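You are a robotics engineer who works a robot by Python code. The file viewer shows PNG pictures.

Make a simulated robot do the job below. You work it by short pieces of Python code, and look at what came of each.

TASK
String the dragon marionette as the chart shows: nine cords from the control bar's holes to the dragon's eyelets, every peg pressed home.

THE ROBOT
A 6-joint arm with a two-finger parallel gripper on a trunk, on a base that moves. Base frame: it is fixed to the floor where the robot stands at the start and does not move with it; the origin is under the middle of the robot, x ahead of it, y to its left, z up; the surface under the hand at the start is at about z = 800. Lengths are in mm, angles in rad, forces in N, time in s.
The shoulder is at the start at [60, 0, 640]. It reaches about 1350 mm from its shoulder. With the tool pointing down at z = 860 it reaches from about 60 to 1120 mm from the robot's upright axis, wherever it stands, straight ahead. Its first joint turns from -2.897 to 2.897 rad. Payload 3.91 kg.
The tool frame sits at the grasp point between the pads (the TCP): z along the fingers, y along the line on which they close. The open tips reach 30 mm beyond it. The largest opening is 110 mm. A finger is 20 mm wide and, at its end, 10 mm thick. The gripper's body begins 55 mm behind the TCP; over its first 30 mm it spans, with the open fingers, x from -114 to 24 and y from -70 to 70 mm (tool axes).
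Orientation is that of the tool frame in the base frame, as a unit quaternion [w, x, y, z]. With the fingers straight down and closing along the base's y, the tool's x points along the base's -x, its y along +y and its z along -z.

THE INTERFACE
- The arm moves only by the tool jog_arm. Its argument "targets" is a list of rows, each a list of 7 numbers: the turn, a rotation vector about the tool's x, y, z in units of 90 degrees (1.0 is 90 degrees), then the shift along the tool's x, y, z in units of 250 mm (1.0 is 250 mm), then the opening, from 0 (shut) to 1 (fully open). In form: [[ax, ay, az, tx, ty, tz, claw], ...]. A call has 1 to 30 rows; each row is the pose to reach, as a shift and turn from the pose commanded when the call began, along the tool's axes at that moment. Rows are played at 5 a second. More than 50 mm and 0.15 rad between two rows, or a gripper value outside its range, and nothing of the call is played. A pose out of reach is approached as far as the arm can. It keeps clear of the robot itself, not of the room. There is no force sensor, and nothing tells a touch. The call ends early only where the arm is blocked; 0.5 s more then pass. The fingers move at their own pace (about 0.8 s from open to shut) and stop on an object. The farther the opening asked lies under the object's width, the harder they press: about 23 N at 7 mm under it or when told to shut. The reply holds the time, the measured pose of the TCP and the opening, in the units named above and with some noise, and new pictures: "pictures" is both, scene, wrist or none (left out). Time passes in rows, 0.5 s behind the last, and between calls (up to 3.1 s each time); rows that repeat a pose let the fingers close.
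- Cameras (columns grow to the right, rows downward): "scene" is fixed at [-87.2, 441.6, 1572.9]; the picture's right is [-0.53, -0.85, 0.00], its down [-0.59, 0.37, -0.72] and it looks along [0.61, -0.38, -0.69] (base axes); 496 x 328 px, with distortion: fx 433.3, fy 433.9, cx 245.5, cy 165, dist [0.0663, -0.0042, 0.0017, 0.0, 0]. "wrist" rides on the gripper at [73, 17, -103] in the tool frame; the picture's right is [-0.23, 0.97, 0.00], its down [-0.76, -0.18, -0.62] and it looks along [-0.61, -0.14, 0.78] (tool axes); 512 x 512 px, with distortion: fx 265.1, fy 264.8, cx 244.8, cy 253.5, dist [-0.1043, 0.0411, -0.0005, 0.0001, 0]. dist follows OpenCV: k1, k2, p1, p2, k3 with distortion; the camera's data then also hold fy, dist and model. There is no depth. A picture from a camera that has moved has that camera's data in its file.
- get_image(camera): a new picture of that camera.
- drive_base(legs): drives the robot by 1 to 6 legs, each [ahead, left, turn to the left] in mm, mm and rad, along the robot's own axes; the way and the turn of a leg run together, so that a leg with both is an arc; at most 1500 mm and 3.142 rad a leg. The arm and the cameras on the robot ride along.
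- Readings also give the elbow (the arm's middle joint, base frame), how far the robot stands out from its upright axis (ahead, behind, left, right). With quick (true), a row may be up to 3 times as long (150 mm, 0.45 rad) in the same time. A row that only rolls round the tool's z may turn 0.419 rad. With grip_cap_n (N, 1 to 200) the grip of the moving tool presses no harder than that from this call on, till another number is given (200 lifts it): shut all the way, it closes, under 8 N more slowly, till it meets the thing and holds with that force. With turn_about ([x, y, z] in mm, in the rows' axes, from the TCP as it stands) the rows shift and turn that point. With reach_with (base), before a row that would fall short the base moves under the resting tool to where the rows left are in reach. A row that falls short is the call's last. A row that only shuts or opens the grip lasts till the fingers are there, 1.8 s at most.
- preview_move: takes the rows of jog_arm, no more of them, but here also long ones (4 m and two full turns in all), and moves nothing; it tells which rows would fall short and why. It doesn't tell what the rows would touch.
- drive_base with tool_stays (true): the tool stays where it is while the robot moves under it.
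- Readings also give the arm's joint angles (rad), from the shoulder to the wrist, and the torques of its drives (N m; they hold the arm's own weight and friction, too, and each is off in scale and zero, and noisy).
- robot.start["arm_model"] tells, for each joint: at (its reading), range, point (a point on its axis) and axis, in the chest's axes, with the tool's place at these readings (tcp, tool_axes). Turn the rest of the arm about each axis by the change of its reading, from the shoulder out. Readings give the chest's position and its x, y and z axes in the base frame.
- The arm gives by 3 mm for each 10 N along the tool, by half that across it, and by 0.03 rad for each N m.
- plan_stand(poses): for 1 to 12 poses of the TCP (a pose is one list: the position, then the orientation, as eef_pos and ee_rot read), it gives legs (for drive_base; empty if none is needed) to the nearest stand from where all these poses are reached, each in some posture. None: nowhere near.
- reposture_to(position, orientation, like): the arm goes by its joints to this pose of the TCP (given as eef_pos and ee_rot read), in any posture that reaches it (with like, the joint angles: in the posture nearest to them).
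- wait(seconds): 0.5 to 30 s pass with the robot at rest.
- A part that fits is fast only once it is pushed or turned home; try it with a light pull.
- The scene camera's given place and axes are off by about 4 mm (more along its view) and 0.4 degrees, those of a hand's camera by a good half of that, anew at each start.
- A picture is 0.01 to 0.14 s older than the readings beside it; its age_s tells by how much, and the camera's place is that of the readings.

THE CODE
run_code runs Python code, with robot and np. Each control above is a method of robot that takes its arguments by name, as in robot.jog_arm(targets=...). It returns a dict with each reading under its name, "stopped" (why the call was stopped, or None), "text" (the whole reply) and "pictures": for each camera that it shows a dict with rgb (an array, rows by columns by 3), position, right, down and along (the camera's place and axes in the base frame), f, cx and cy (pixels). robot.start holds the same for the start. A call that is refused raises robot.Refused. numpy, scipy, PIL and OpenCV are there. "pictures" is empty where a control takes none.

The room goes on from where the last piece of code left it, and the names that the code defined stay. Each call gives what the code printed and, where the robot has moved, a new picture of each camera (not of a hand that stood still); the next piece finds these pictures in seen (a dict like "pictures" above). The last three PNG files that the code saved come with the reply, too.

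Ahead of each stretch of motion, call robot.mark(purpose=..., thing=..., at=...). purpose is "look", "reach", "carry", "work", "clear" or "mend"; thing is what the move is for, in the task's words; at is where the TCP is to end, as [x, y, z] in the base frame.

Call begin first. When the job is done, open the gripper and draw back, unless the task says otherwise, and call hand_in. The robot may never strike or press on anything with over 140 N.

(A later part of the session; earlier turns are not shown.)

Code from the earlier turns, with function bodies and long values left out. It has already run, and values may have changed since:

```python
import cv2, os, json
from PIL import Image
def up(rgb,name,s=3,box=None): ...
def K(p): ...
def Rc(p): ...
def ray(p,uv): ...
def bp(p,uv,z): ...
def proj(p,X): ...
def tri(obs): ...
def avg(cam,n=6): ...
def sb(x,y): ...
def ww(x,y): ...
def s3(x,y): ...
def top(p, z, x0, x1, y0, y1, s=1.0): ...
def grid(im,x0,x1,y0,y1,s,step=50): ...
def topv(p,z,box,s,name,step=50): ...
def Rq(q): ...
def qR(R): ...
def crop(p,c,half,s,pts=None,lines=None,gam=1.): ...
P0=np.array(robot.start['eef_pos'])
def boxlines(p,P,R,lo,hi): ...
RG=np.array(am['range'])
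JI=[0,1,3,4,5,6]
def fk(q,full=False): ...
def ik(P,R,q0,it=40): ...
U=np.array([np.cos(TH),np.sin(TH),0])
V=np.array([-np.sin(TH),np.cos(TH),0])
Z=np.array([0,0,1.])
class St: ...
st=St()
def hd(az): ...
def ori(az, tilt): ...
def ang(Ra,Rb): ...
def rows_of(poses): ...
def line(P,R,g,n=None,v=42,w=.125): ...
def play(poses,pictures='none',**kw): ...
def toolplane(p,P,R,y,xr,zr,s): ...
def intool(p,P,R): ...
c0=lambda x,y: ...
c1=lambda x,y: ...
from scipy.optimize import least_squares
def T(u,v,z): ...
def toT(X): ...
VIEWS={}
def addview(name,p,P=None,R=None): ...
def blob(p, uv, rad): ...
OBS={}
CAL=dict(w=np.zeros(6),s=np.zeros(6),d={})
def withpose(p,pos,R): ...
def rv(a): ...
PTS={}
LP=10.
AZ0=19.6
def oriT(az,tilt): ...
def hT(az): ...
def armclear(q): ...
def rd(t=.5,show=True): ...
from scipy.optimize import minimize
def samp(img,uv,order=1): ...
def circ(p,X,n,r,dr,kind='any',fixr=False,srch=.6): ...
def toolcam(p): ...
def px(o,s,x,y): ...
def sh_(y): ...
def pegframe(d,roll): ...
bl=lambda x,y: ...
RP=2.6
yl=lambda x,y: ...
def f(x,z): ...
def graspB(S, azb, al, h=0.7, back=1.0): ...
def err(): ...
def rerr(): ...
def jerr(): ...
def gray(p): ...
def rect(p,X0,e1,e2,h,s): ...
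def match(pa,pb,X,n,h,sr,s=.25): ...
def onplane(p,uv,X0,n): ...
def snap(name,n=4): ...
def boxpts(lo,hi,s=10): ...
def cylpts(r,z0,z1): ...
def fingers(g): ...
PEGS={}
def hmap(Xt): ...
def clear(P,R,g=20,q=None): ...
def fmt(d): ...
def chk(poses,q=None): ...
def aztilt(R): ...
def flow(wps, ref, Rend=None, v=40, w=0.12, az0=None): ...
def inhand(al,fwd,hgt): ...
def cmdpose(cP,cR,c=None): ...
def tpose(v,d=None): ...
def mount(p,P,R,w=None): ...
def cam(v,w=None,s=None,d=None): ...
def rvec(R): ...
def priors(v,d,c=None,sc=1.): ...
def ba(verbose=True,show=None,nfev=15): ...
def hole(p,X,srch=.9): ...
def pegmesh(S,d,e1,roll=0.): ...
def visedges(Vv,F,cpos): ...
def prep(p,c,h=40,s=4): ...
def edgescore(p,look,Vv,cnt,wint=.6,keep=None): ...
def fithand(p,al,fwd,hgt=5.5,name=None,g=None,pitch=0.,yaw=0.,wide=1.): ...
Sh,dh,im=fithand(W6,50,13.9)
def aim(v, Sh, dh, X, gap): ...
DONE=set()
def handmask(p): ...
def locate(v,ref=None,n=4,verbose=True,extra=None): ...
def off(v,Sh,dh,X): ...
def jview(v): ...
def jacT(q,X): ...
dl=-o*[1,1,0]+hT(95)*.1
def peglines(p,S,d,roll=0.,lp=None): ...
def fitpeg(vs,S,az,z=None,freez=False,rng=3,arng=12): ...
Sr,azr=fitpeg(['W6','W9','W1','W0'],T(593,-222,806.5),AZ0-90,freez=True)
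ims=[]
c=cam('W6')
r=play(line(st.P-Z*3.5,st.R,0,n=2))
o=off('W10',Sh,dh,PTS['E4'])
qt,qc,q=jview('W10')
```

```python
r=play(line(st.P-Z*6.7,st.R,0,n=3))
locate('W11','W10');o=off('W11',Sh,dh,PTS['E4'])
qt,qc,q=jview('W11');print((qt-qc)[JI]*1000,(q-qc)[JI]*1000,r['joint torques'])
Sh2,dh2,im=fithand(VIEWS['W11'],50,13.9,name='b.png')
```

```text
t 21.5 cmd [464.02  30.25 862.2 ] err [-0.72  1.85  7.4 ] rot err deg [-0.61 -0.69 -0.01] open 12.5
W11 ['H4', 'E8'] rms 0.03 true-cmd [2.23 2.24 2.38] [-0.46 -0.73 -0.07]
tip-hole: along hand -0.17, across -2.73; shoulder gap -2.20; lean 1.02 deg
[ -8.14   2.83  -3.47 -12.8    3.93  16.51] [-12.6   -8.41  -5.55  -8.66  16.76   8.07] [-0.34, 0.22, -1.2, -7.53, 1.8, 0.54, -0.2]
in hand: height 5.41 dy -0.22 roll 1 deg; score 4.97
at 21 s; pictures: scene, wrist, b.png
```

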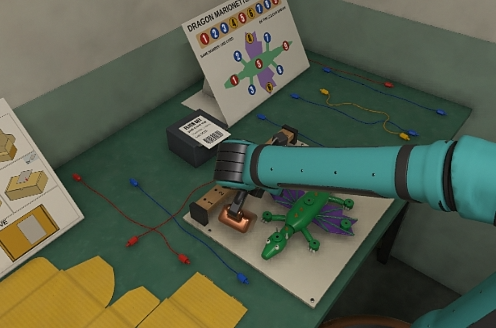

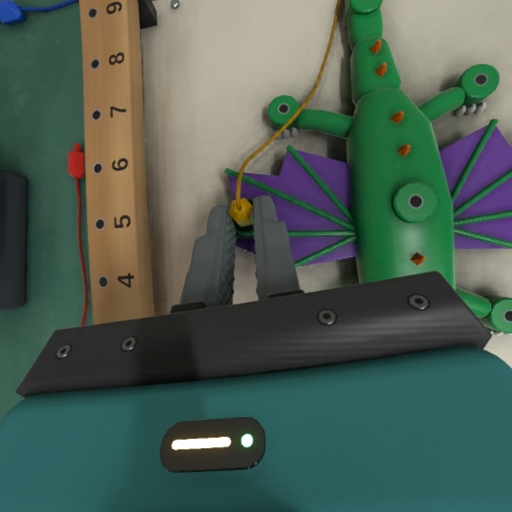

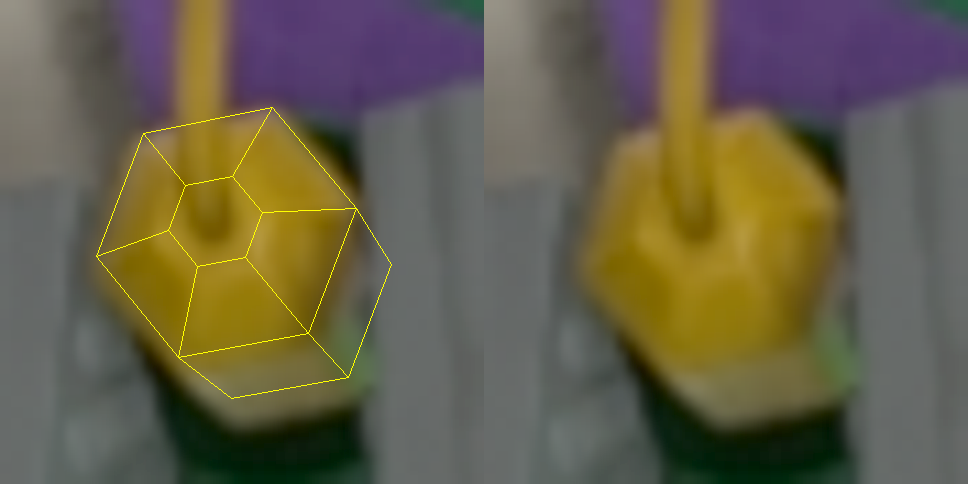

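```python
def locate(v,ref=None,n=4,verbose=True,extra=None,init=None):
    p=VIEWS[v] if v in VIEWS else snap(v,n)
    for k in [k for k in OBS if k[0]==v and k[1][0] in 'EH']: del OBS[k]
    CAL['t'].pop(v,None)
    P,R=tpose(v); P=(P+p['P'])/2; CAL['t'][v]=np.r_[P-p['P'],rvec(R@p['R'].T)]
    m=handmask(p)
    def f(d,ns,ob): return np.r_[((proj(cam(v,d=d),np.array([PTS[k] for k in ns]))-[ob[k] for k in ns])/.15).ravel() if ns else [],priors(v,d)]
    for srch in(1.3,.25):
        c=cam(v);ob={}
        for nme,X in PTS.items():
            if nme[0] not in 'EH' or nme in DONE: continue
            Xc=(X-c['position'])@Rc(c)
            if Xc[2]<30 or np.hypot(*Xc[:2])/Xc[2]>1.5: continue
            uv=proj(c,X)
            if uv.min()<5 or uv.max()>506 or m[int(uv[1]),int(uv[0])]: continue
            if (c['position'][2]-X[2])/np.linalg.norm(Xc)<.3: continue
            uv,Xf,r_,s_=hole(c,X,srch)
            if abs(r_-2.82)<.22 and s_>18: ob[nme]=uv
        ob.update(extra or {});ns=list(ob)
        while True:
            r=least_squares(f,CAL['t'][v],args=(ns,ob),loss='soft_l1',x_scale=[1,1,1,.005,.005,.005]);e=r.fun[:2*len(ns)].reshape(-1,2)*.15
            if len(ns) and np.abs(e).max()>.55: ns.pop(np.abs(e).max(1).argmax())
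            else: break
        CAL['t'][v]=r.x
    for k in ns: OBS[(v,k)]=ob[k]
    P,R=tpose(v);cP,cR=cmdpose(p['cP'],p['cR'])
    if verbose: print(v,' '.join(ns),'rms %.2f'%(np.sqrt((e**2).mean()) if ns else 0),'true-cmd',P-cP,np.degrees(rvec(R@cR.T)))
    return P,R
def circ(p,X,n,r,dr,kind='any',fixr=False,srch=.6):
    n=np.array(n,float);e1=np.cross(n,[0.3,1,.1]);e1/=np.linalg.norm(e1);e2=np.cross(n,e1)
    a=np.linspace(0,2*np.pi,48,endpoint=False);D=np.outer(np.cos(a),e1)+np.outer(np.sin(a),e2)
    u0=proj(p,X);J=np.stack([proj(p,X+e1)-u0,proj(p,X+e2)-u0],1);h=int(np.abs(J).sum(1).max()*r*(1.6+srch))+4
    x0,y0=int(u0[0])-h,int(u0[1])-h;im=np.pad(p['rgb'].astype('f4'),((2*h,2*h),(2*h,2*h),(0,0)),mode='edge')[y0+2*h:y0+4*h,x0+2*h:x0+4*h]
    if kind=='lum': im=im.mean(2)
    im=cv2.resize(im,None,fx=4,fy=4,interpolation=cv2.INTER_CUBIC); im=im.reshape(*im.shape[:2],-1)
    def sc(x):
        c=X+e1*x[0]+e2*x[1]; rr=r if fixr else x[2]
        w=samp(im,(proj(p,np.vstack([c+D*(rr+dr),c+D*(rr-dr)]))-[x0,y0]+.5)*4-.5);d=w[:48]-w[48:]
        return -(np.linalg.norm(d,axis=1).mean() if kind=='any' else d.mean())+(1e-3*(x[2]-r)**2)
    ng=max(3,int(2*srch*r/.9)+1)|1
    gs=[(i,j,r) for i in np.linspace(-srch*r,srch*r,ng) for j in np.linspace(-srch*r,srch*r,ng)]
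    xs=np.array(min(gs,key=sc))
    res=minimize(sc,xs,method='Nelder-Mead',options=dict(xatol=.01,fatol=.01,initial_simplex=[xs]+list(xs+np.eye(3)*min(.5,r*.12))))
    c=X+e1*res.x[0]+e2*res.x[1]; return proj(p,c),c,res.x[2],-res.fun
locate('W11');o=off('W11',Sh,dh,PTS['E4'])
Image.fromarray(np.hstack([crop(VIEWS[v],(243,213),(22,22),9,gam=.7)[0] for v in['W8','W9','W10','W11']])).save('a.png')
```

```text
W11 E5 E7 H4 H5 H6 H7 H8 H9 E8 rms 0.04 true-cmd [-0.36  1.12  6.23] [-0.54 -0.64 -0.02]
tip-hole: along hand -0.14, across 0.16; shoulder gap 1.67; lean 0.99 deg
at 21 s; pictures: a.png
```

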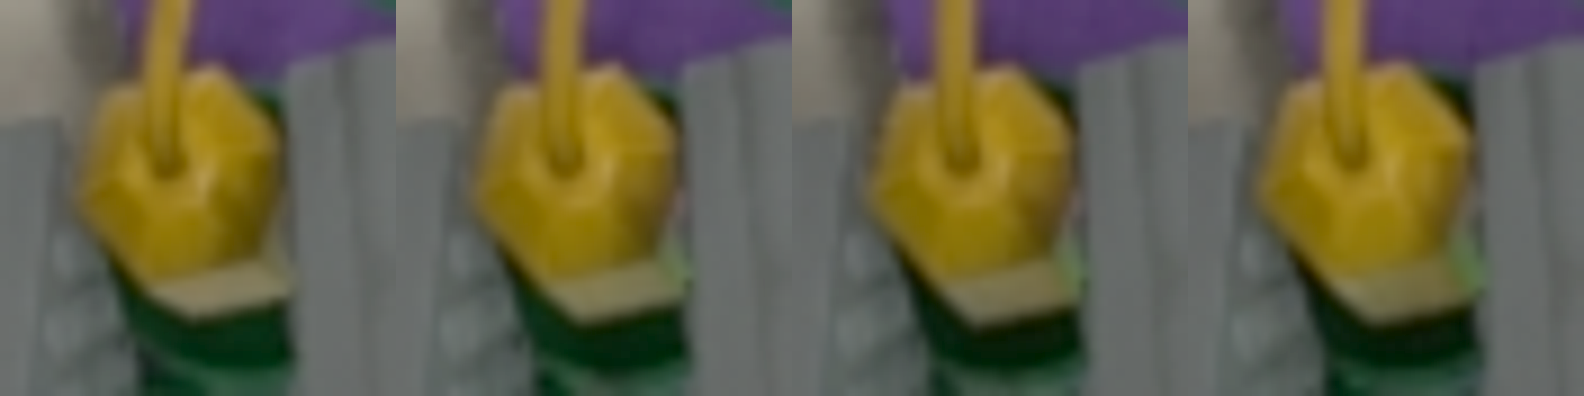

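```python
r=play(line(st.P-Z*2.5,st.R,0,n=2))
locate('W12');o=off('W12',Sh,dh,PTS['E4']);print(r['joint torques'])
Sh2,dh2,im=fithand(VIEWS['W12'],50,13.9)
Image.fromarray(np.hstack([crop(VIEWS[v],(243,213),(22,22),9,gam=.7)[0] for v in['W8','W10','W11','W12']])).save('a.png')
```

```text
t 22.1 cmd [464.02  30.25 859.7 ] err [0.48 1.05 8.  ] rot err deg [-0.63 -0.8  -0.07] open 12.5
W12 E5 E7 H4 H5 H6 H7 H8 H9 E8 rms 0.03 true-cmd [-0.22  1.29  7.02] [-0.69 -0.76 -0.02]
tip-hole: along hand -0.17, across -0.07; shoulder gap 0.03; lean 1.18 deg
[-1.88, 1.27, -1.18, -4.45, 3.07, 0.07, -0.39]
in hand: height 5.16 dy -0.17 roll 2 deg; score 4.98
at 22 s; pictures: scene, wrist, a.png
```

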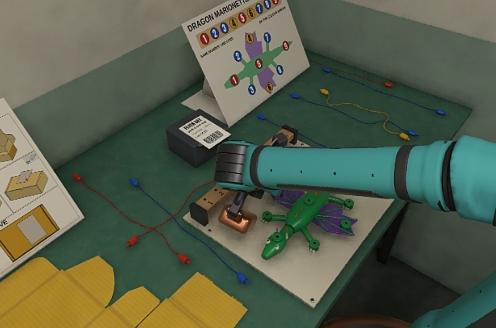

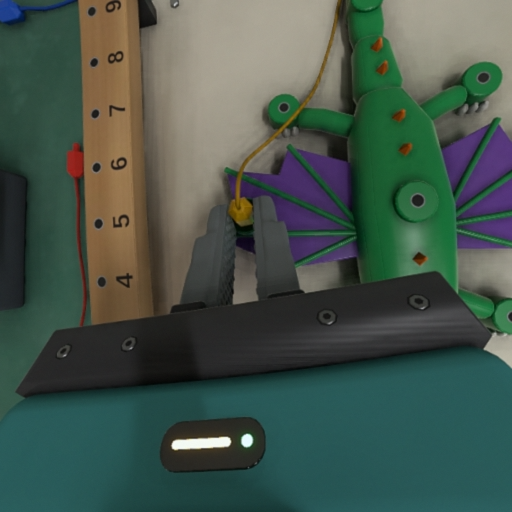

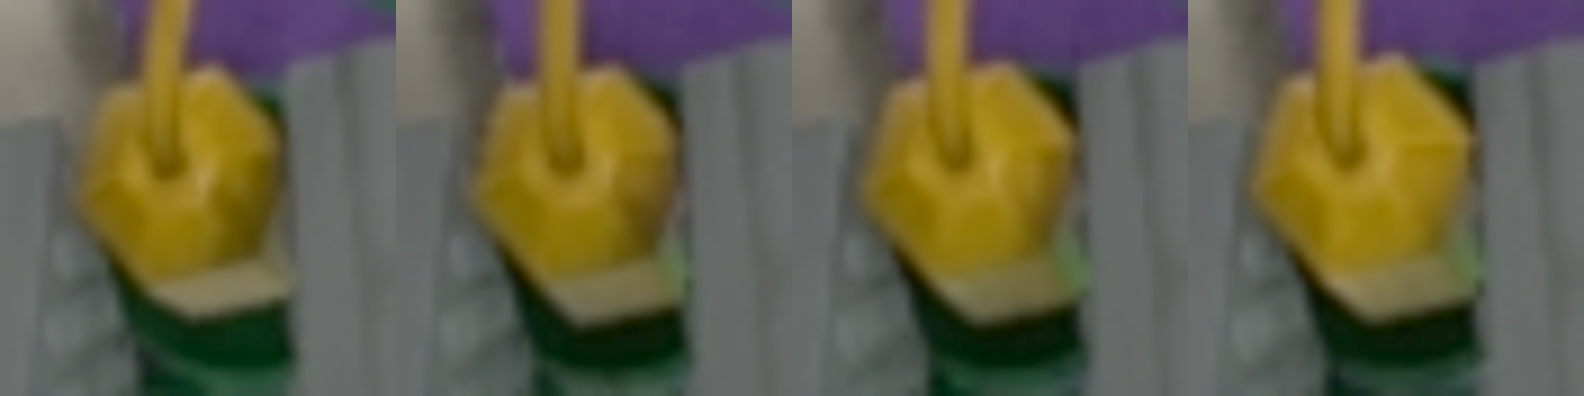

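```python
r=play(line(st.P+Z*9.5,st.R,0,n=3))
locate('W13');o=off('W13',Sh,dh,PTS['E4']);print(r['joint torques'])
Sh2,dh2,im=fithand(VIEWS['W13'],50,13.9)
Image.fromarray(np.hstack([crop(VIEWS[v],(243,213),(22,22),9,gam=.7)[0] for v in['W8','W10','W12','W13']])).save('a.png')
```

```text
t 23.0 cmd [464.02  30.25 869.2 ] err [ 0.88  0.65 -1.1 ] rot err deg [ 0.09 -0.15 -0.15] open 12.8
W13 E5 E7 H4 H5 H6 H7 H8 H9 E8 rms 0.05 true-cmd [ 0.13  0.98 -2.12] [-0.02 -0.16 -0.11]
tip-hole: along hand -0.00, across -0.04; shoulder gap 0.07; lean 0.31 deg
[-0.65, -7.77, -1.02, -19.85, -1.26, 1.14, -0.13]
in hand: height 5.09 dy -0.18 roll 3 deg; score 4.96
at 23 s; pictures: scene, wrist, a.png
```

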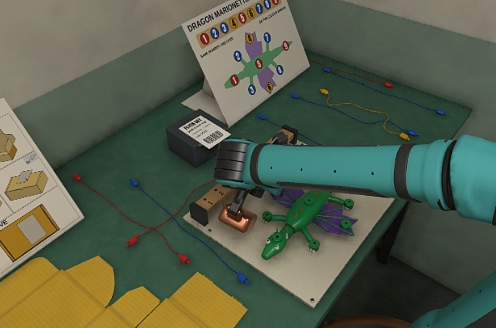

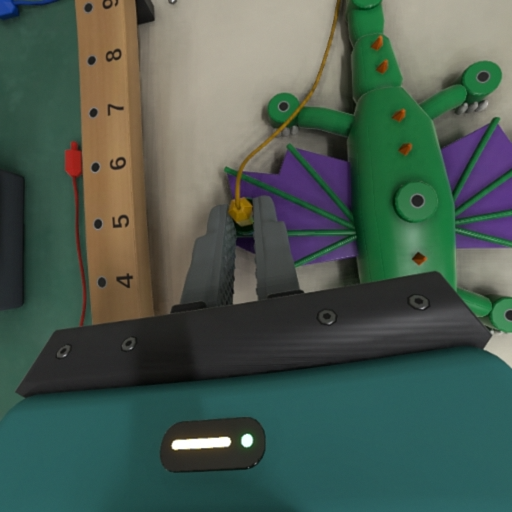

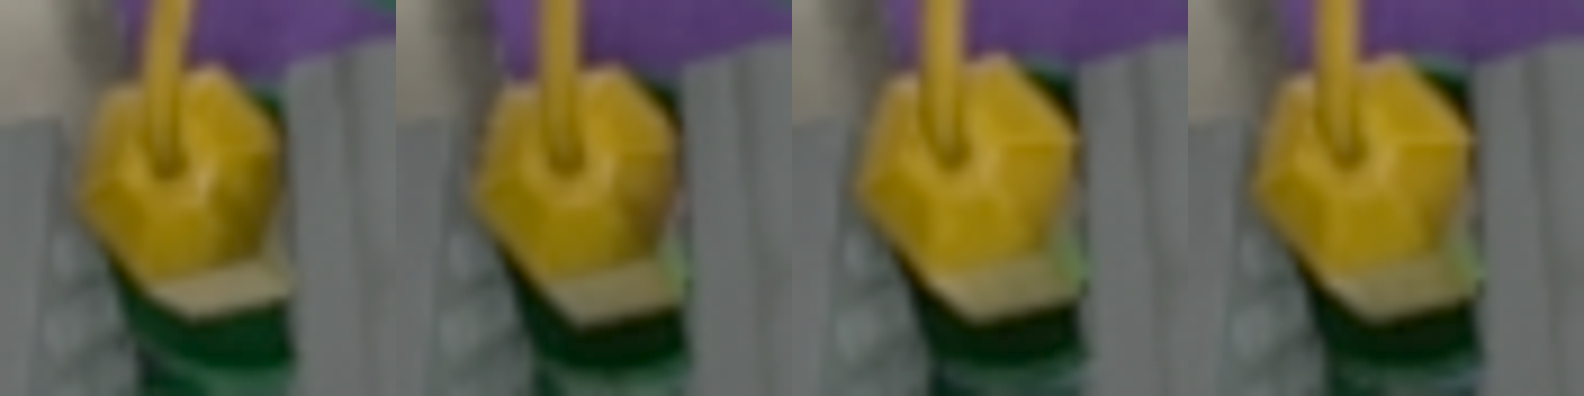

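```python
ZT=799.8
def iks(P,R):
    sols=[]
    w=P-R[:,2]*205;j1=-np.arctan2(w[1],w[0]-60)
    for q5 in(-2.3,-.9,.9,2.3):
        for q6 in(-1.2,1.2):
            for q7 in(-2,0,2):
                q,e=ik(P,R,np.array([j1,-.1,0,2.,q5,q6,q7]),it=25)
                if e>1e-3: continue
                q=(q+np.pi)%(2*np.pi)-np.pi
                if not any(np.abs(q-s).max()<.05 for s in sols): sols.append(q)
    return [(q[JI],round(float(np.minimum(q-RG[:,0],RG[:,1]-q)[JI].min()),2)) for q in sols if q[3]>0 and abs(q[0])<1.6]
for az in(180,200,220,240):
    P,R=graspB(T(258,-420,806),az+AZ0,47);print('B',az,iks(P,R),fmt(clear(P,R,26)))
St_=inhand(47,14.6,5.5)[0]
PEGS['p4']=(449.5,-146.6,860,8)
for az in range(-180,180,15):
    R=oriT(az,-43);P=PTS['H4']-R@St_;cl=clear(P,R,13)
    if min(cl.values())>3: print('H4',az,iks(P,R),fmt(cl))
```

```text
B 180 [(array([ 0.47,  0.04,  2.11,  2.58, -1.62, -0.65]), 0.28), (array([ 0.47,  0.04,  2.11, -0.56,  1.62,  2.49]), 0.39)] body 44 box 87 brown 114 cam 29 flange 71 stalk 51 fing 9
B 200 [(array([ 0.4 , -0.04,  2.2 ,  2.43, -1.47, -0.83]), 0.36), (array([ 0.4 , -0.04,  2.2 , -0.71,  1.47,  2.31]), 0.36)] body 37 box 87 brown 114 cam 29 flange 71 stalk 51 fing 9
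B 220 [(array([ 0.36, -0.14,  2.3 ,  2.29, -1.29, -1.02]), 0.26), (array([ 0.36, -0.14,  2.3 , -0.85,  1.29,  2.12]), 0.26)] body 37 box 87 brown 114 cam 22 flange 43 stalk 44 fing 9
B 240 [(array([ 0.36, -0.25,  2.4 ,  2.18, -1.07, -1.23]), 0.17), (array([ 0.36, -0.25,  2.4 , -0.96,  1.07,  1.92]), 0.17)] body 37 box 87 brown 114 cam 1 flange 48 stalk 22 fing 9
H4 45 [(array([-0.37,  0.07,  1.96,  2.65, -1.69,  2.48]), 0.21), (array([-0.37,  0.08,  1.96, -0.49,  1.69, -0.67]), 0.31)] body 55 box 89 brown 28 cam 150 flange 128 stalk 201 fing 9
H4 60 [(array([-0.42,  0.02,  2.02,  2.54, -1.59,  2.32]), 0.32), (array([-0.42,  0.02,  2.02, -0.6 ,  1.59, -0.83]), 0.42)] body 49 box 82 brown 28 cam 150 flange 110 stalk 160 fing 9
H4 135 [(array([-0.39, -0.32,  2.33,  2.32, -0.76,  1.35]), 0.24), (array([-0.39, -0.32,  2.33, -0.83,  0.76, -1.79]), 0.24)] body 49 box 82 brown 21 cam 155 flange 121 stalk 194 fing 9
H4 150 [(array([-0.3 , -0.37,  2.37,  2.49, -0.55,  0.94]), 0.2), (array([-0.3 , -0.37,  2.37, -0.65,  0.55, -2.2 ]), 0.2)] body 61 box 82 brown 5 cam 155 flange 105 stalk 194 fing 9
at 23 s; pictures: none, as the robot has not moved
```

```python
DONE.add('E4')
TIP=np.array([0,0,30.])
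def release(g=24):
    # unload, open and draw back along the fingers
    P=st.P-Z*2.
    return [(P,st.R,g/110),(P,st.R,g/110)]
robot.mark(purpose='clear',thing='yellow peg in eyelet 4',at=(st.P-st.R[:,2]*45).tolist())
p0=(st.P.copy(),st.R.copy(),st.g)
rel=release();sv=(st.P,st.R,st.g);st.P,st.R,st.g=rel[-1]
t0=toT(st.P+st.R@TIP);b=t0-toT(st.R[:,2])*30+[0,0,12]
ps=flow([(*b,95,-40,26),(425,-180,950,55,-30,28),(370,-300,965,-25,-18,30)],TIP,w=.135)
st.P,st.R,st.g=sv
print(chk(rel+ps))
r=play(rel+ps)
robot.mark(purpose='reach',thing='second peg of yellow cord 4',at=T(280,-410,830).tolist())
locate('W14');c=cam('W14');S14=avg('scene',4)
up(VIEWS['W14']['rgb'],'a.png',3,(0,0,512,340));up(S14['rgb'],'b.png',3)
```

```text
n 21 q [ 0.35 -0.17  1.91 -0.08  1.71 -0.25] margin 0.24 upperarm 153 maxdq 0.08 | body 38 box 60 brown 16 cam 153 flange 116 stalk 165 fing -0 arm 143
t 27.7 cmd [ 458.43 -159.37  993.53] err [ 0.57 -0.63  3.07] rot err deg [-0.16  0.1  -0.03] open 29.6
W14 E2 E5 H4 H5 H6 E8 rms 0.07 true-cmd [ 1.42 -1.35  0.76] [-0.03  0.08  0.1 ]
at 28 s; pictures: scene, wrist, a.png, b.png
```

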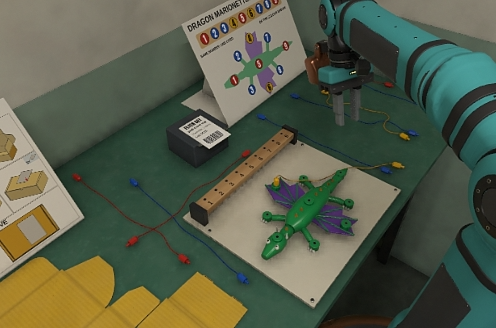

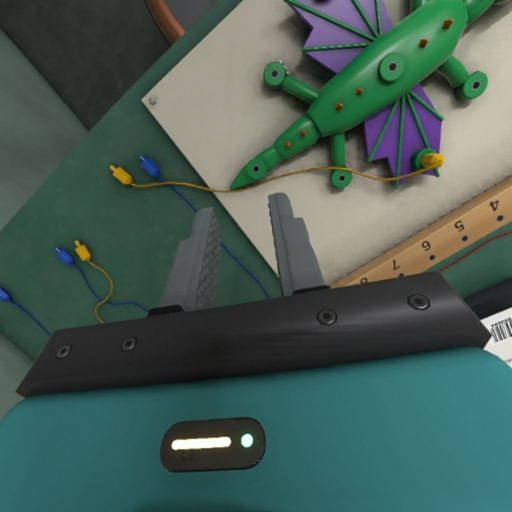

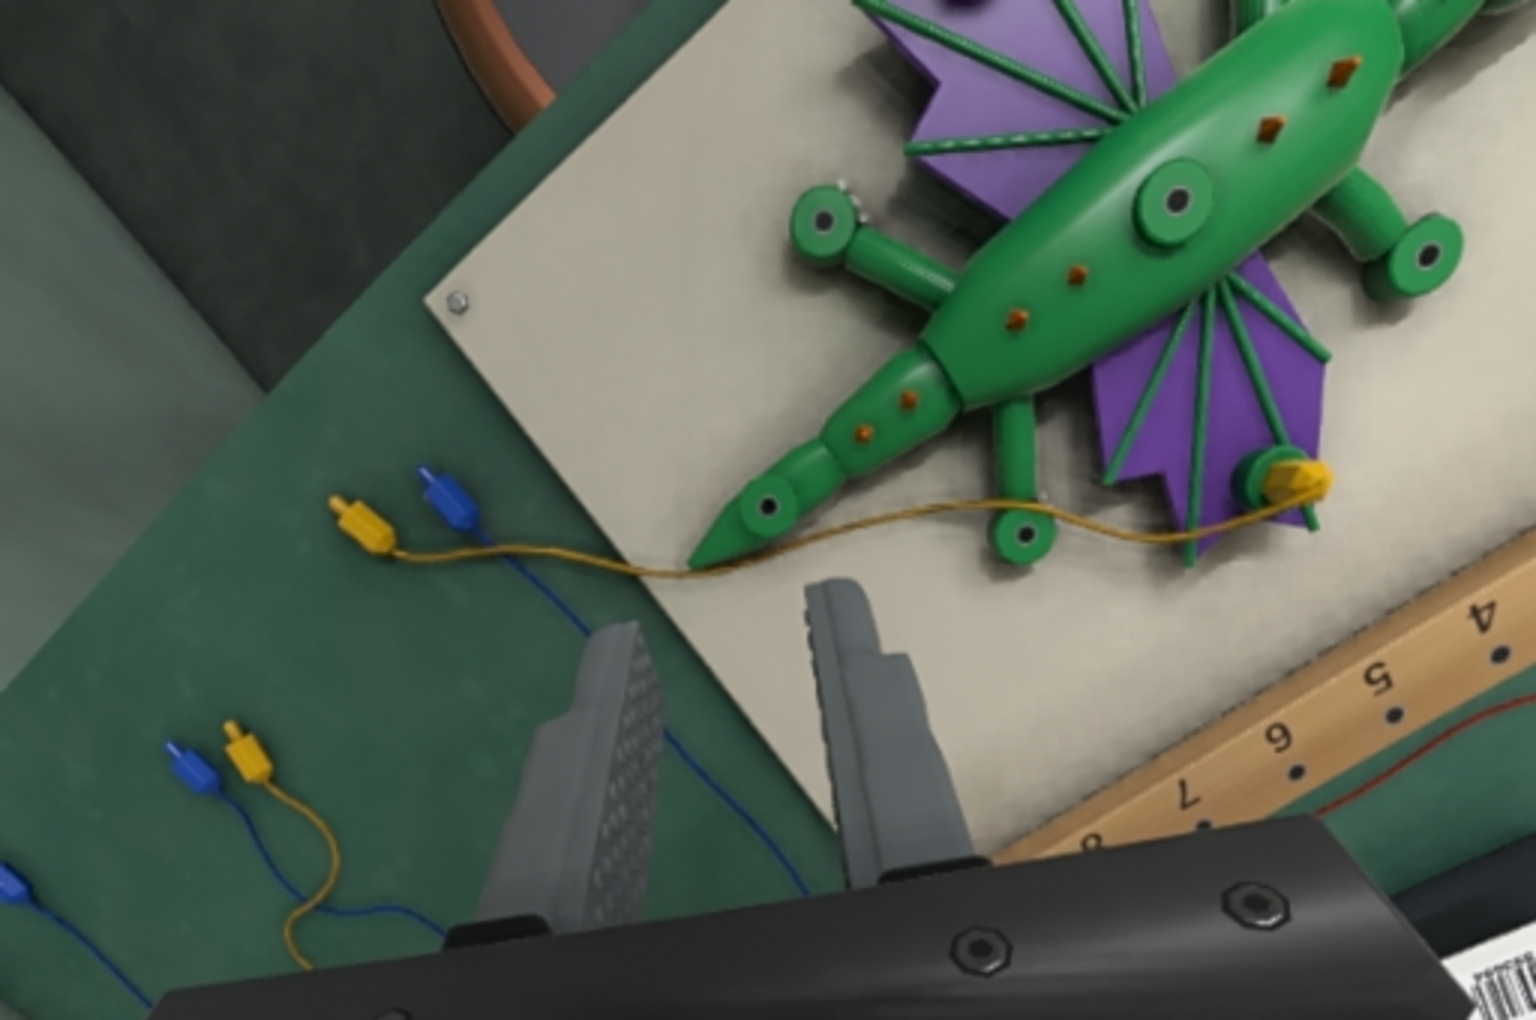

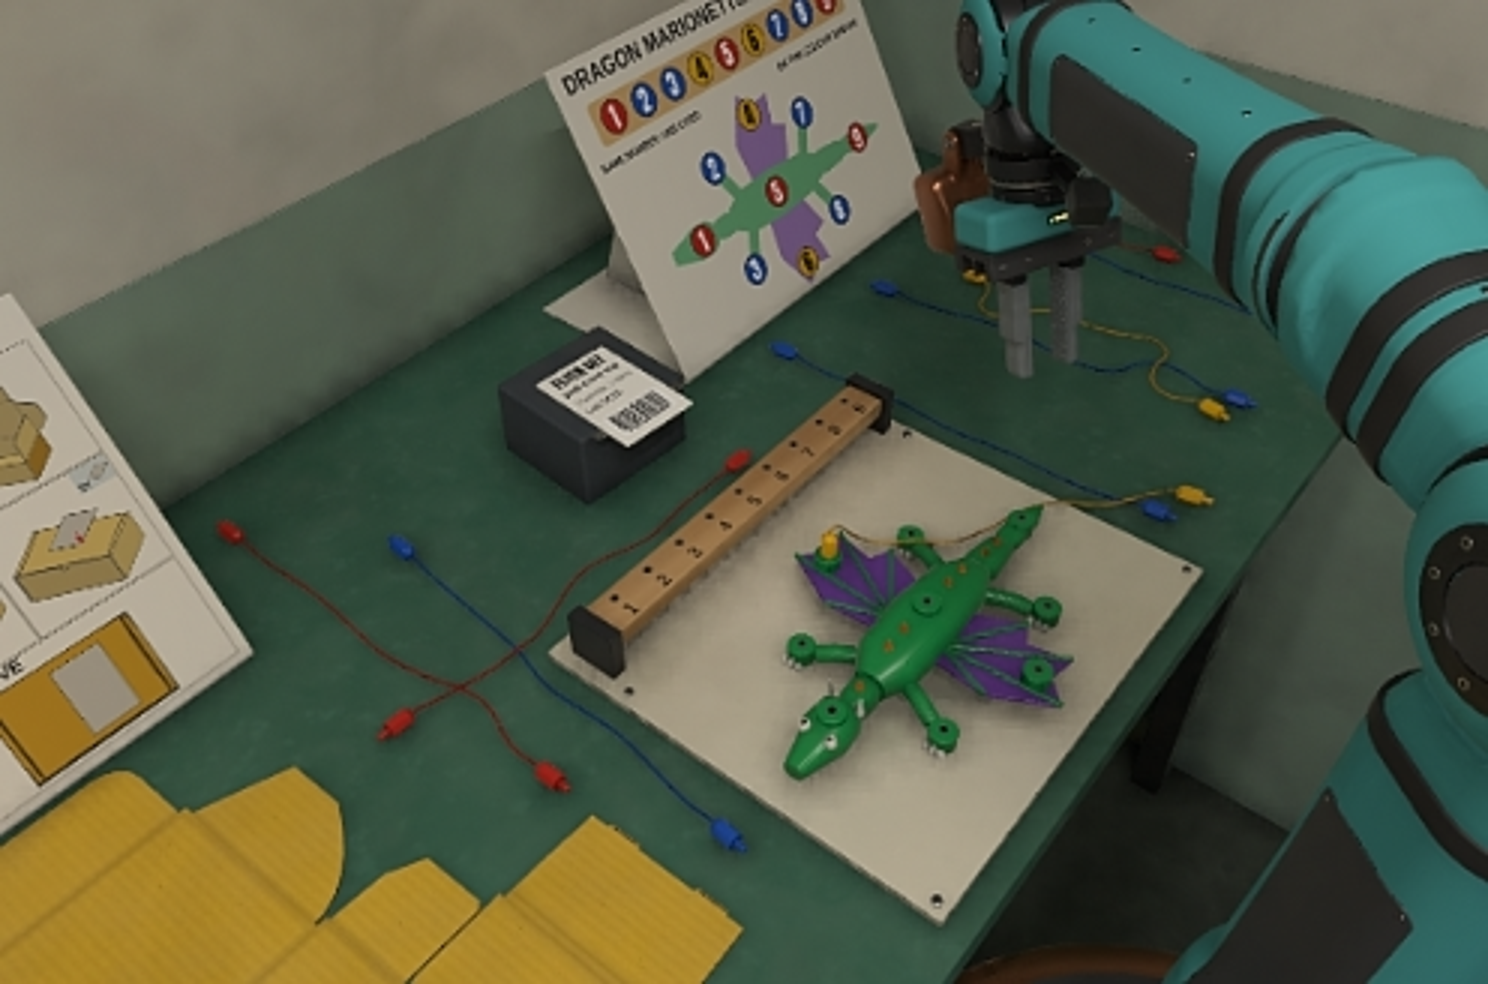

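```python
def standlines(p,S,roll):
    Vv,F=pegmesh(S,-Z,U,roll);uv=proj(p,Vv);return [(uv[a],uv[b]) for a,b in visedges(Vv,F,p['position'])]
c=cam('W14');cs=cam(S14)
E4=PTS['E4']+U*.4-V*.2
rim=lambda p,X,r=10.7:[proj(p,X+r*hd(a)) for a in range(0,360,30)]
ims=[np.hstack([crop(p,proj(p,E4+Z*8),(h,h),s,gam=.7)[0]]+[crop(p,proj(p,E4+Z*8),(h,h),s,lines=standlines(p,E4+Z*g,np.radians(-5)),pts=rim(p,E4),gam=.7)[0] for g in(0,3.7)]) for p,h,s in[(c,22,12),(cs,12,22)]]
Image.fromarray(np.vstack(ims)).save('a.png')
LY={}
ims=[]
for n,uv,az in[('y1n',(355,520),-178),('b1n',(442,490),175),('y2n',(241,745),170),('b2n',(187,765),175)]:
    S=bp(c,np.array(uv)/3,805.6);S,a=fitpeg(['W14'],S,az+AZ0,rng=3,arng=15);LY[n]=(S,a);print(n,toT(S),a-AZ0)
    ims.append(np.vstack([crop(c,proj(c,S-hd(a)*4),(18,18),11,lines=l,gam=.7)[0] for l in(peglines(c,S,hd(a)),None)]))
Image.fromarray(np.hstack(ims)).save('b.png')
```

```text
y1n [ 257.63 -421.51  805.6 ] -167.16275179173522
b1n [ 272.44 -385.36  805.6 ] 183.72877683946288
y2n [ 291.59 -536.66  805.6 ] 165.99951297679326
b2n [ 279.78 -567.77  805.6 ] 183.19231181190364
at 28 s; pictures: a.png, b.png
```

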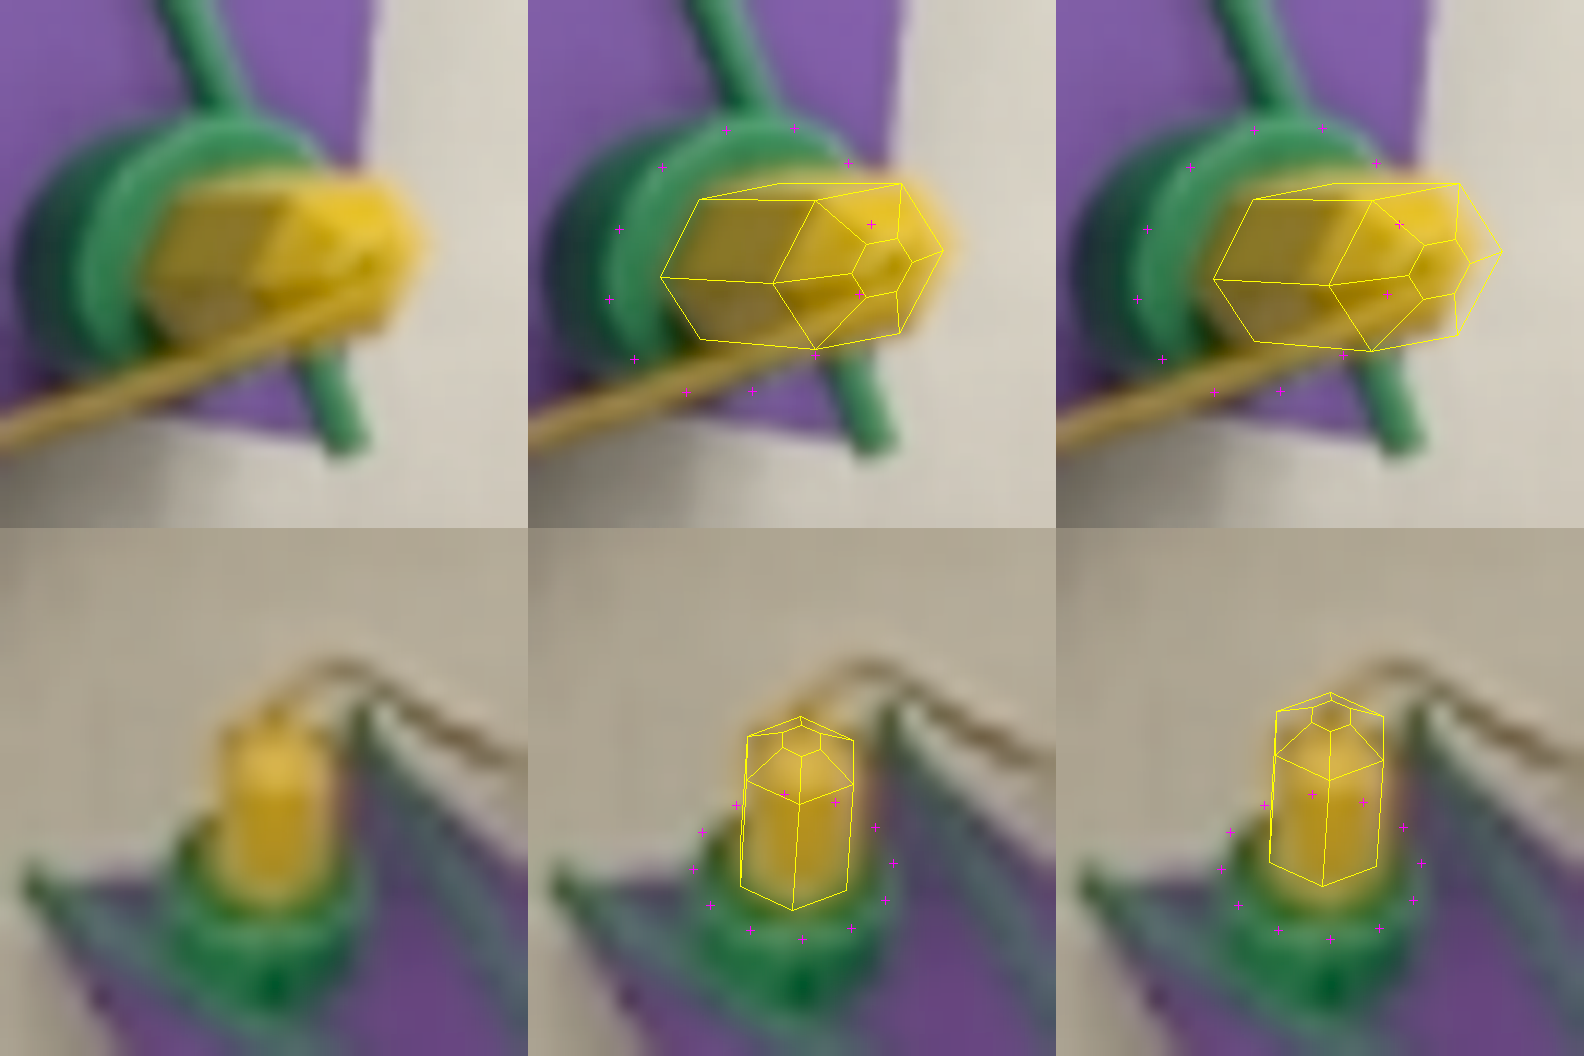

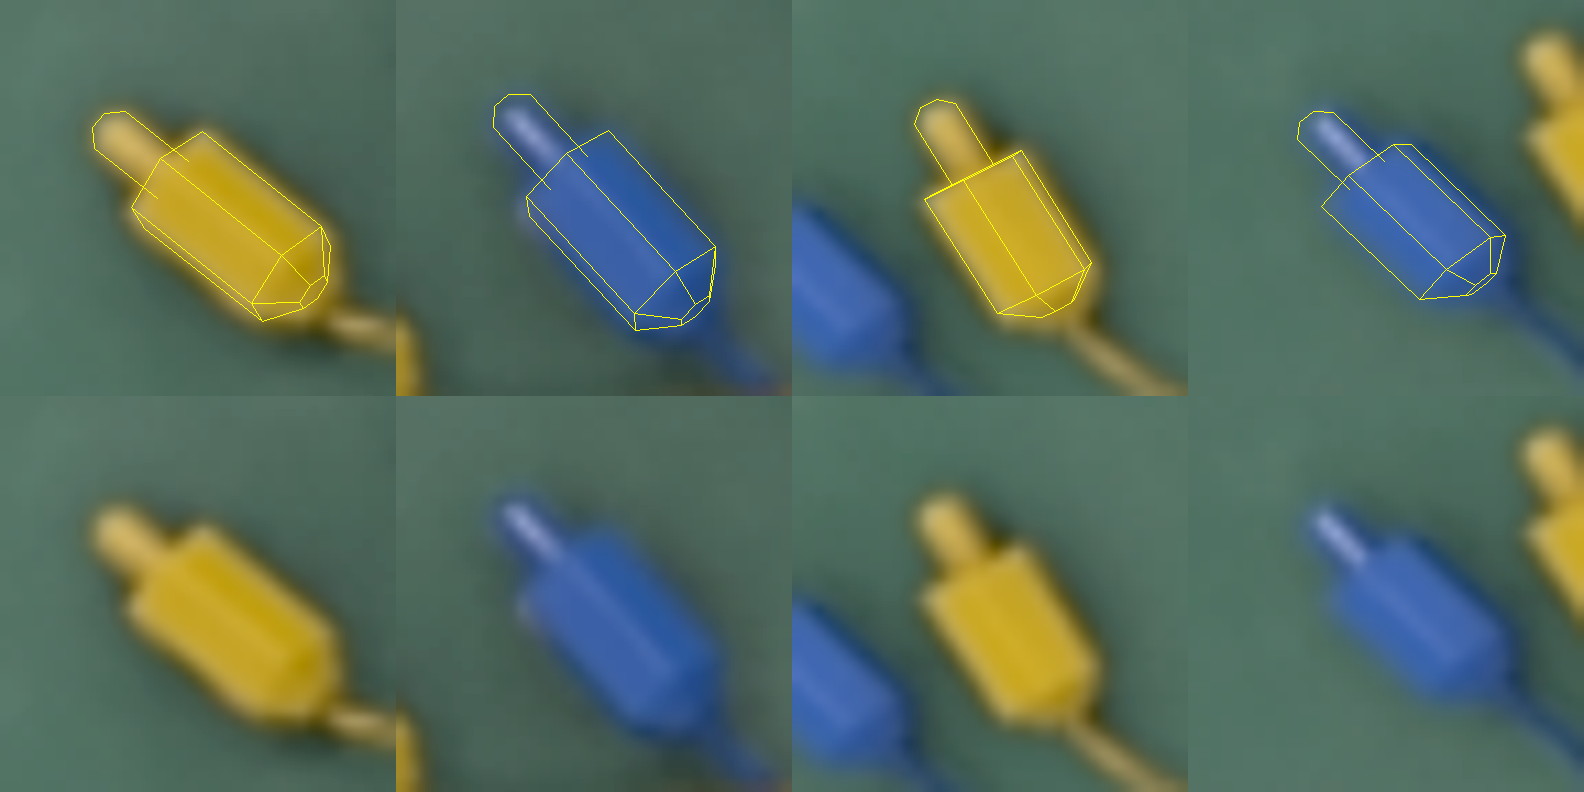

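```python
RH=6.85;LH=17.;LT=3.5;RT=2.5;ZP=805.9;ZT=799.9
OBS[('W6','E4')]=proj(cam('W6'),E4)
def graspB(S,azb,al,h=.6,fwd=None):
    fwd=fwd or 2.4+20*np.cos(np.radians(al))
    R=ori(azb,al); A=np.array([S[0],S[1],S[2]-6+h])-hd(azb)*fwd
    return A-R@[10,0,30],R
AREF=np.array([10,0,30.])
def tocmd(P,R):
    Q=rv(CAL['c'][3:]);return P0+Q.T@(P-P0-CAL['c'][:3]),Q.T@R
def hoverwp(S,azb,al,up=42,back=6,g=24):
    P,R=tocmd(*graspB(S,azb,al));A=toT(P+R@AREF+Z*up-hd(azb)*back);return (*A,azb-AZ0,al,g)
for n in LY: LY[n]=fitpeg(['W14'],LY[n][0]*[1,1,0]+Z*ZP,LY[n][1],rng=1,arng=4);print(n,toT(LY[n][0]),LY[n][1]-AZ0)
Sg,azg=LY['y1n'];al=50
hw=hoverwp(Sg,azg,al,g=22)
ps=flow([(335,-370,950,-95,10,26),(290,-412,890,-150,42,23),hw],AREF,w=.14);print(chk(ps))
r=play(ps)
locate('W15');c=cam('W15')
S2_,a2=fitpeg(['W15'],Sg,azg,rng=3,arng=5);print(toT(S2_),a2-AZ0,'shift',toT(S2_-Sg))
Image.fromarray(np.hstack([crop(c,proj(c,S2_-hd(a2)*6),(24,24),11,lines=l,gam=.7)[0] for l in(peglines(c,S2_,hd(a2)),None)])).save('b.png')
```

```text
y1n [ 257.68 -421.24  805.9 ] -168.51925192638296
b1n [ 272.25 -385.28  805.9 ] 183.02434974877528
y2n [ 291.59 -536.53  805.9 ] 167.70853024088143
b2n [ 279.86 -567.58  805.9 ] 182.6457832122271
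n 22 q [ 0.41 -0.01  2.11 -0.67  1.64  2.36] margin 0.31 upperarm 136 maxdq 0.16 | body 81 box 126 brown 155 cam 63 flange 105 stalk 84 fing 49 arm 138
t 32.6 cmd [ 417.06 -291.43  868.12] err [ 0.84 -2.07  2.58] rot err deg [0.03 0.   0.01] open 22.7
W15  rms 0.00 true-cmd [ 0.38 -0.63  0.09] [-0.09  0.01  0.12]
[ 256.95 -420.06  805.9 ] -169.35407485980087 shift [-0.74  1.18  0.  ]
at 33 s; pictures: scene, wrist, b.png
```

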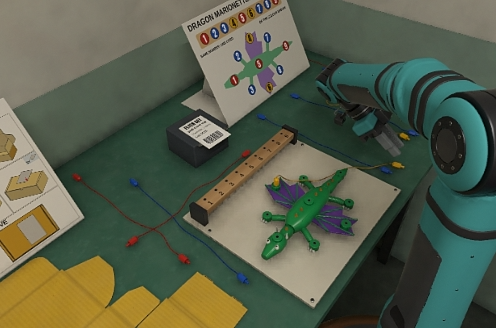

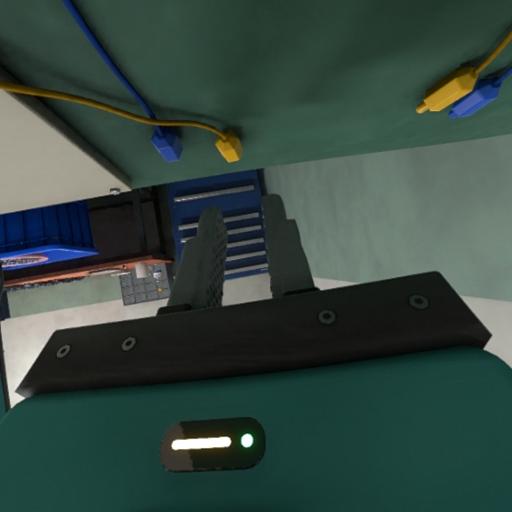

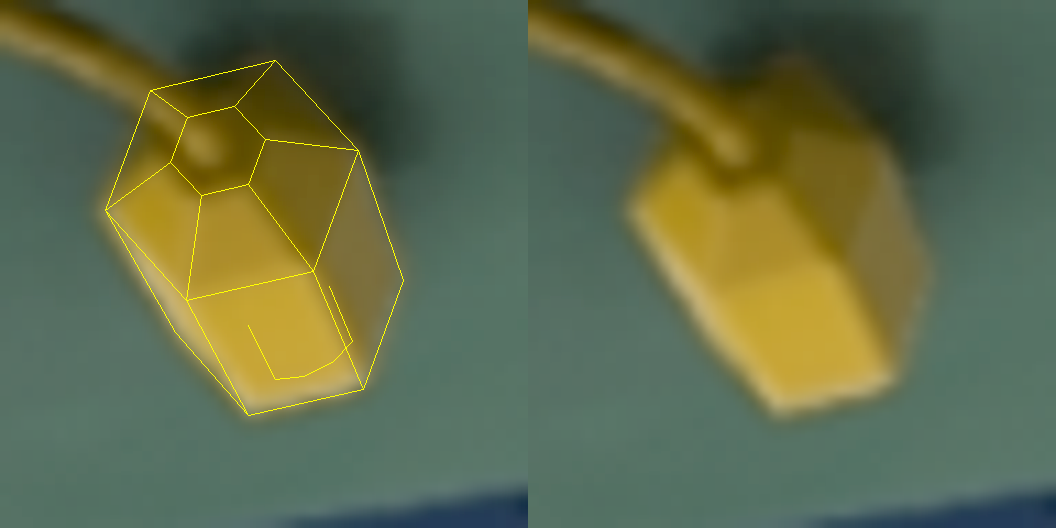

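```python
def cmdfrom(v,Pt,Rt):
    P,R=tpose(v);p=VIEWS[v];return p['cP']+(Pt-P),Rt@R.T@p['cR']
def fithand(p,al,fwd,hgt=5.5,name=None,pitch=0.,yaw=0.,y0=0.,yr=.5,wy=.05,sf=2.,quiet=False):
    tc=mount(p,np.zeros(3),np.eye(3));S0_,d0,n0=inhand(al,fwd,hgt);Y=np.array([0,1.,0])
    look=prep(p,proj(tc,S0_-d0*12));g=p['g']
    fa,fb=proj(tc,[10,g/2,30.]),proj(tc,[10,g/2,0.]);fn=np.array([fb[1]-fa[1],fa[0]-fb[0]]);fn/=np.hypot(*fn)
    keep=lambda P:np.clip(-((P-fa)@fn)*np.sign(fn[0])-.8,0,1)
    Q=rv(Y*np.radians(pitch)+n0*np.radians(yaw));d=Q@d0
    vd=S0_-d0*LH-tc['position'];vd/=vd@d0
    def pose(x):
        rear=S0_-d0*LH+n0*x[0]+Y*(x[1]+y0)+vd*x[3]*4
        return rear+d*LH,d,Q@Y,x[2]/7
    def sc(x):
        Vv,F=pegmesh(*pose(x));cnt=visedges(Vv,F,tc['position'])
        Wt,gr=edgescore(tc,look,Vv,{k:v for k,v in cnt.items() if k[0]>=6},keep=keep,wint=.8)
        return -(Wt*np.sqrt(gr+3)).sum()/Wt.sum()+wy*x[1]**2+.02*(x[3]*4/sf)**2
    best=None
    st0=sorted([np.array([a,b,r_,0]) for a in np.arange(-2.5,2.6,.5) for b in np.arange(-yr,yr+.1,.5) for r_ in((-2.4,-1.2,0,1.2,2.4,3.6) if g<16 else (0,))],key=sc)[:3]
    for x0 in st0:
        r=minimize(sc,x0,method='Nelder-Mead',options=dict(xatol=.01,fatol=1e-4,maxfev=300,initial_simplex=[x0]+list(x0+np.eye(4)*.3)))
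        if best is None or r.fun<best.fun: best=r
    x=best.x;S,d,e1,roll=pose(x);Vv,F=pegmesh(S,d,e1,roll);uv=proj(tc,Vv)
    c=proj(tc,S-d0*12)
    im=np.hstack([crop(p,c,(22,22),11,lines=[(uv[a],uv[b]) for a,b in visedges(Vv,F,tc['position'])],gam=.7)[0],crop(p,c,(22,22),11,gam=.7)[0]])
    if name: Image.fromarray(im).save(name)
    rel=S-AREF
    if not quiet: print('in hand: height %.2f y %.2f fwd %.1f roll %.0f deg; score %.2f'%(rel@n0,rel[1],rel@d0,np.degrees(x[2]/7),-best.fun))
    return S,d,im
for v in['W6','W8','W10','W12','W13']: _=fithand(VIEWS[v],50,15.5,hgt=5.5,sf=20)
Pt,Rt=cmdfrom('W15',*graspB(S2_,a2,al))
r=play(line(Pt+Z*1.5,Rt,22/110,n=4))
locate('W16');Sh,dh,im=fithand(VIEWS['W16'],al,15.3,hgt=4,yr=3,wy=.001,name='b.png',sf=20)
```

```text
in hand: height 6.53 y 0.33 fwd 12.8 roll -2 deg; score 5.36
in hand: height 6.41 y 0.11 fwd 14.0 roll -0 deg; score 5.51
in hand: height 6.54 y 0.31 fwd 12.8 roll -1 deg; score 5.70
in hand: height 6.53 y 0.22 fwd 10.3 roll -1 deg; score 5.63
in hand: height 6.43 y 0.14 fwd 10.9 roll -1 deg; score 5.56
t 34.0 cmd [ 410.64 -293.31  827.52] err [ 0.26 -0.89  1.68] rot err deg [-0.2  -0.01  0.1 ] open 22.7
W16  rms 0.00 true-cmd [ 0.62 -0.98  0.11] [-0.25 -0.04  0.12]
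in hand: height 3.55 y -0.42 fwd 15.8 roll 2 deg; score 5.10
at 34 s; pictures: scene, wrist, b.png
```

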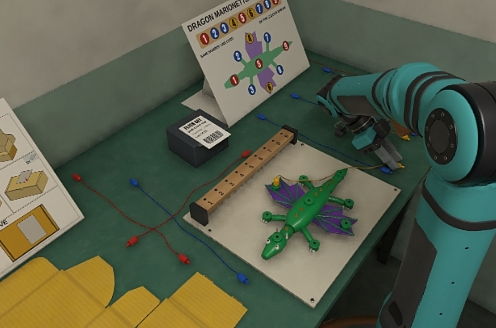

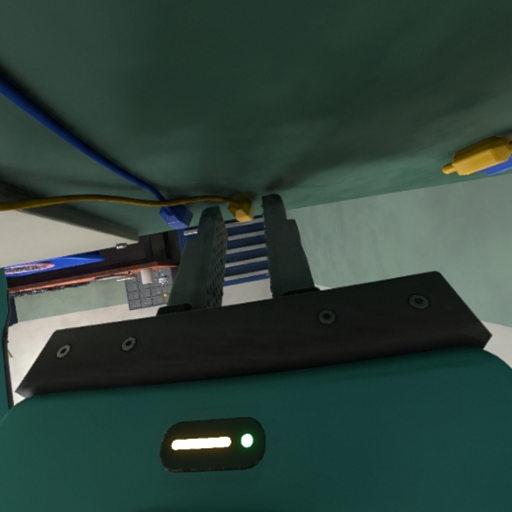

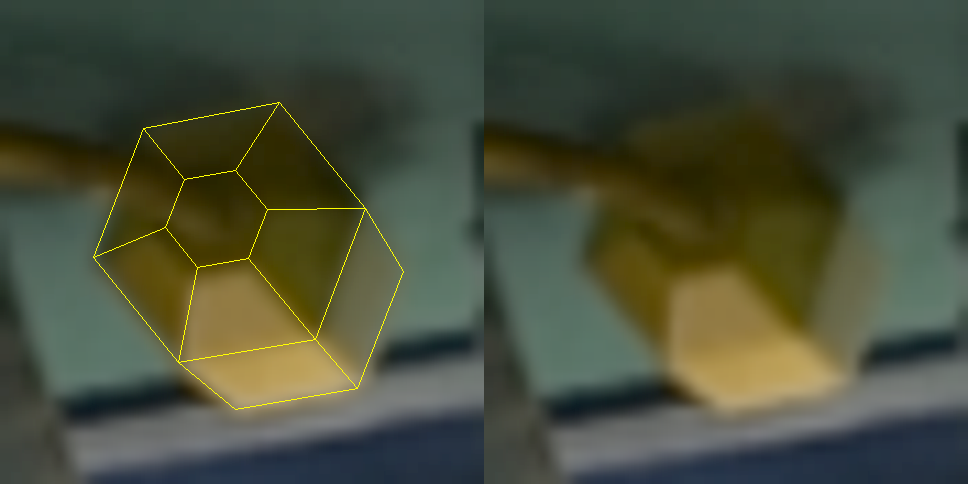

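```python
def pegshift(v,S,az,rng=4):
    c=cam(v);lk=prep(c,proj(c,S-hd(az)*8),h=60);Vv,F=pegmesh(S,hd(az),hd(az+90));cnt=visedges(Vv,F,c['position'])
    def sc(x):
        Wt,gr=edgescore(c,lambda uv:lk(uv+x),Vv,cnt,wint=.25);return -(Wt*np.sqrt(gr+3)).sum()/Wt.sum()
    x0=min([np.array([a,b],float) for a in np.arange(-rng,rng+1) for b in np.arange(-rng,rng+1)],key=sc)
    x=minimize(sc,x0,method='Nelder-Mead',options=dict(xatol=.02,initial_simplex=[x0]+list(x0+np.eye(2)*.5))).x
    return proj(c,S-hd(az)*8)+x
for n in LY: PTS['X'+n]=LY[n][0]-hd(LY[n][1])*8
ims=[]
for v in['W15','W16']:
    ex={'X'+n:pegshift(v,*LY[n]) for n in['y1n','b1n','y2n']};c=cam(v);print({k:u-proj(c,PTS[k]) for k,u in ex.items()})
    d=least_squares(lambda d:np.r_[np.concatenate([proj(cam(v,d=d),PTS[k])-u for k,u in ex.items()])/.5,priors(v,d)],CAL['t'][v],x_scale=[1,1,1,.005,.005,.005]).x
    CAL['t'][v]=d;P,R=tpose(v);rel=R.T@(LY['y1n'][0]-P)-AREF;_,d0,n0=inhand(al,0,0);print(v,'fwd',rel@d0,'height',rel@n0,'y',rel[1])
    c=cam(v);ims.append(np.hstack([crop(c,proj(c,PTS['X'+n]),(40,22),6,lines=peglines(c,LY[n][0],hd(LY[n][1])),gam=.6)[0] for n in['b1n','y1n','y2n']]))
Image.fromarray(np.vstack(ims)).save('a.png')
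```

```text
{'Xy1n': array([-1.71,  0.78]), 'Xb1n': array([-0.77, -0.6 ]), 'Xy2n': array([-4.95,  0.93])}
W15 fwd 22.561343944958434 height -37.519911595493774 y -2.0688146554144975
{'Xy1n': array([-1.65,  0.41]), 'Xb1n': array([-0.83,  0.59]), 'Xy2n': array([-5.28,  0.55])}
W16 fwd 16.17079747352357 height 3.56081788659315 y -0.25562284037609145
at 34 s; pictures: a.png
```

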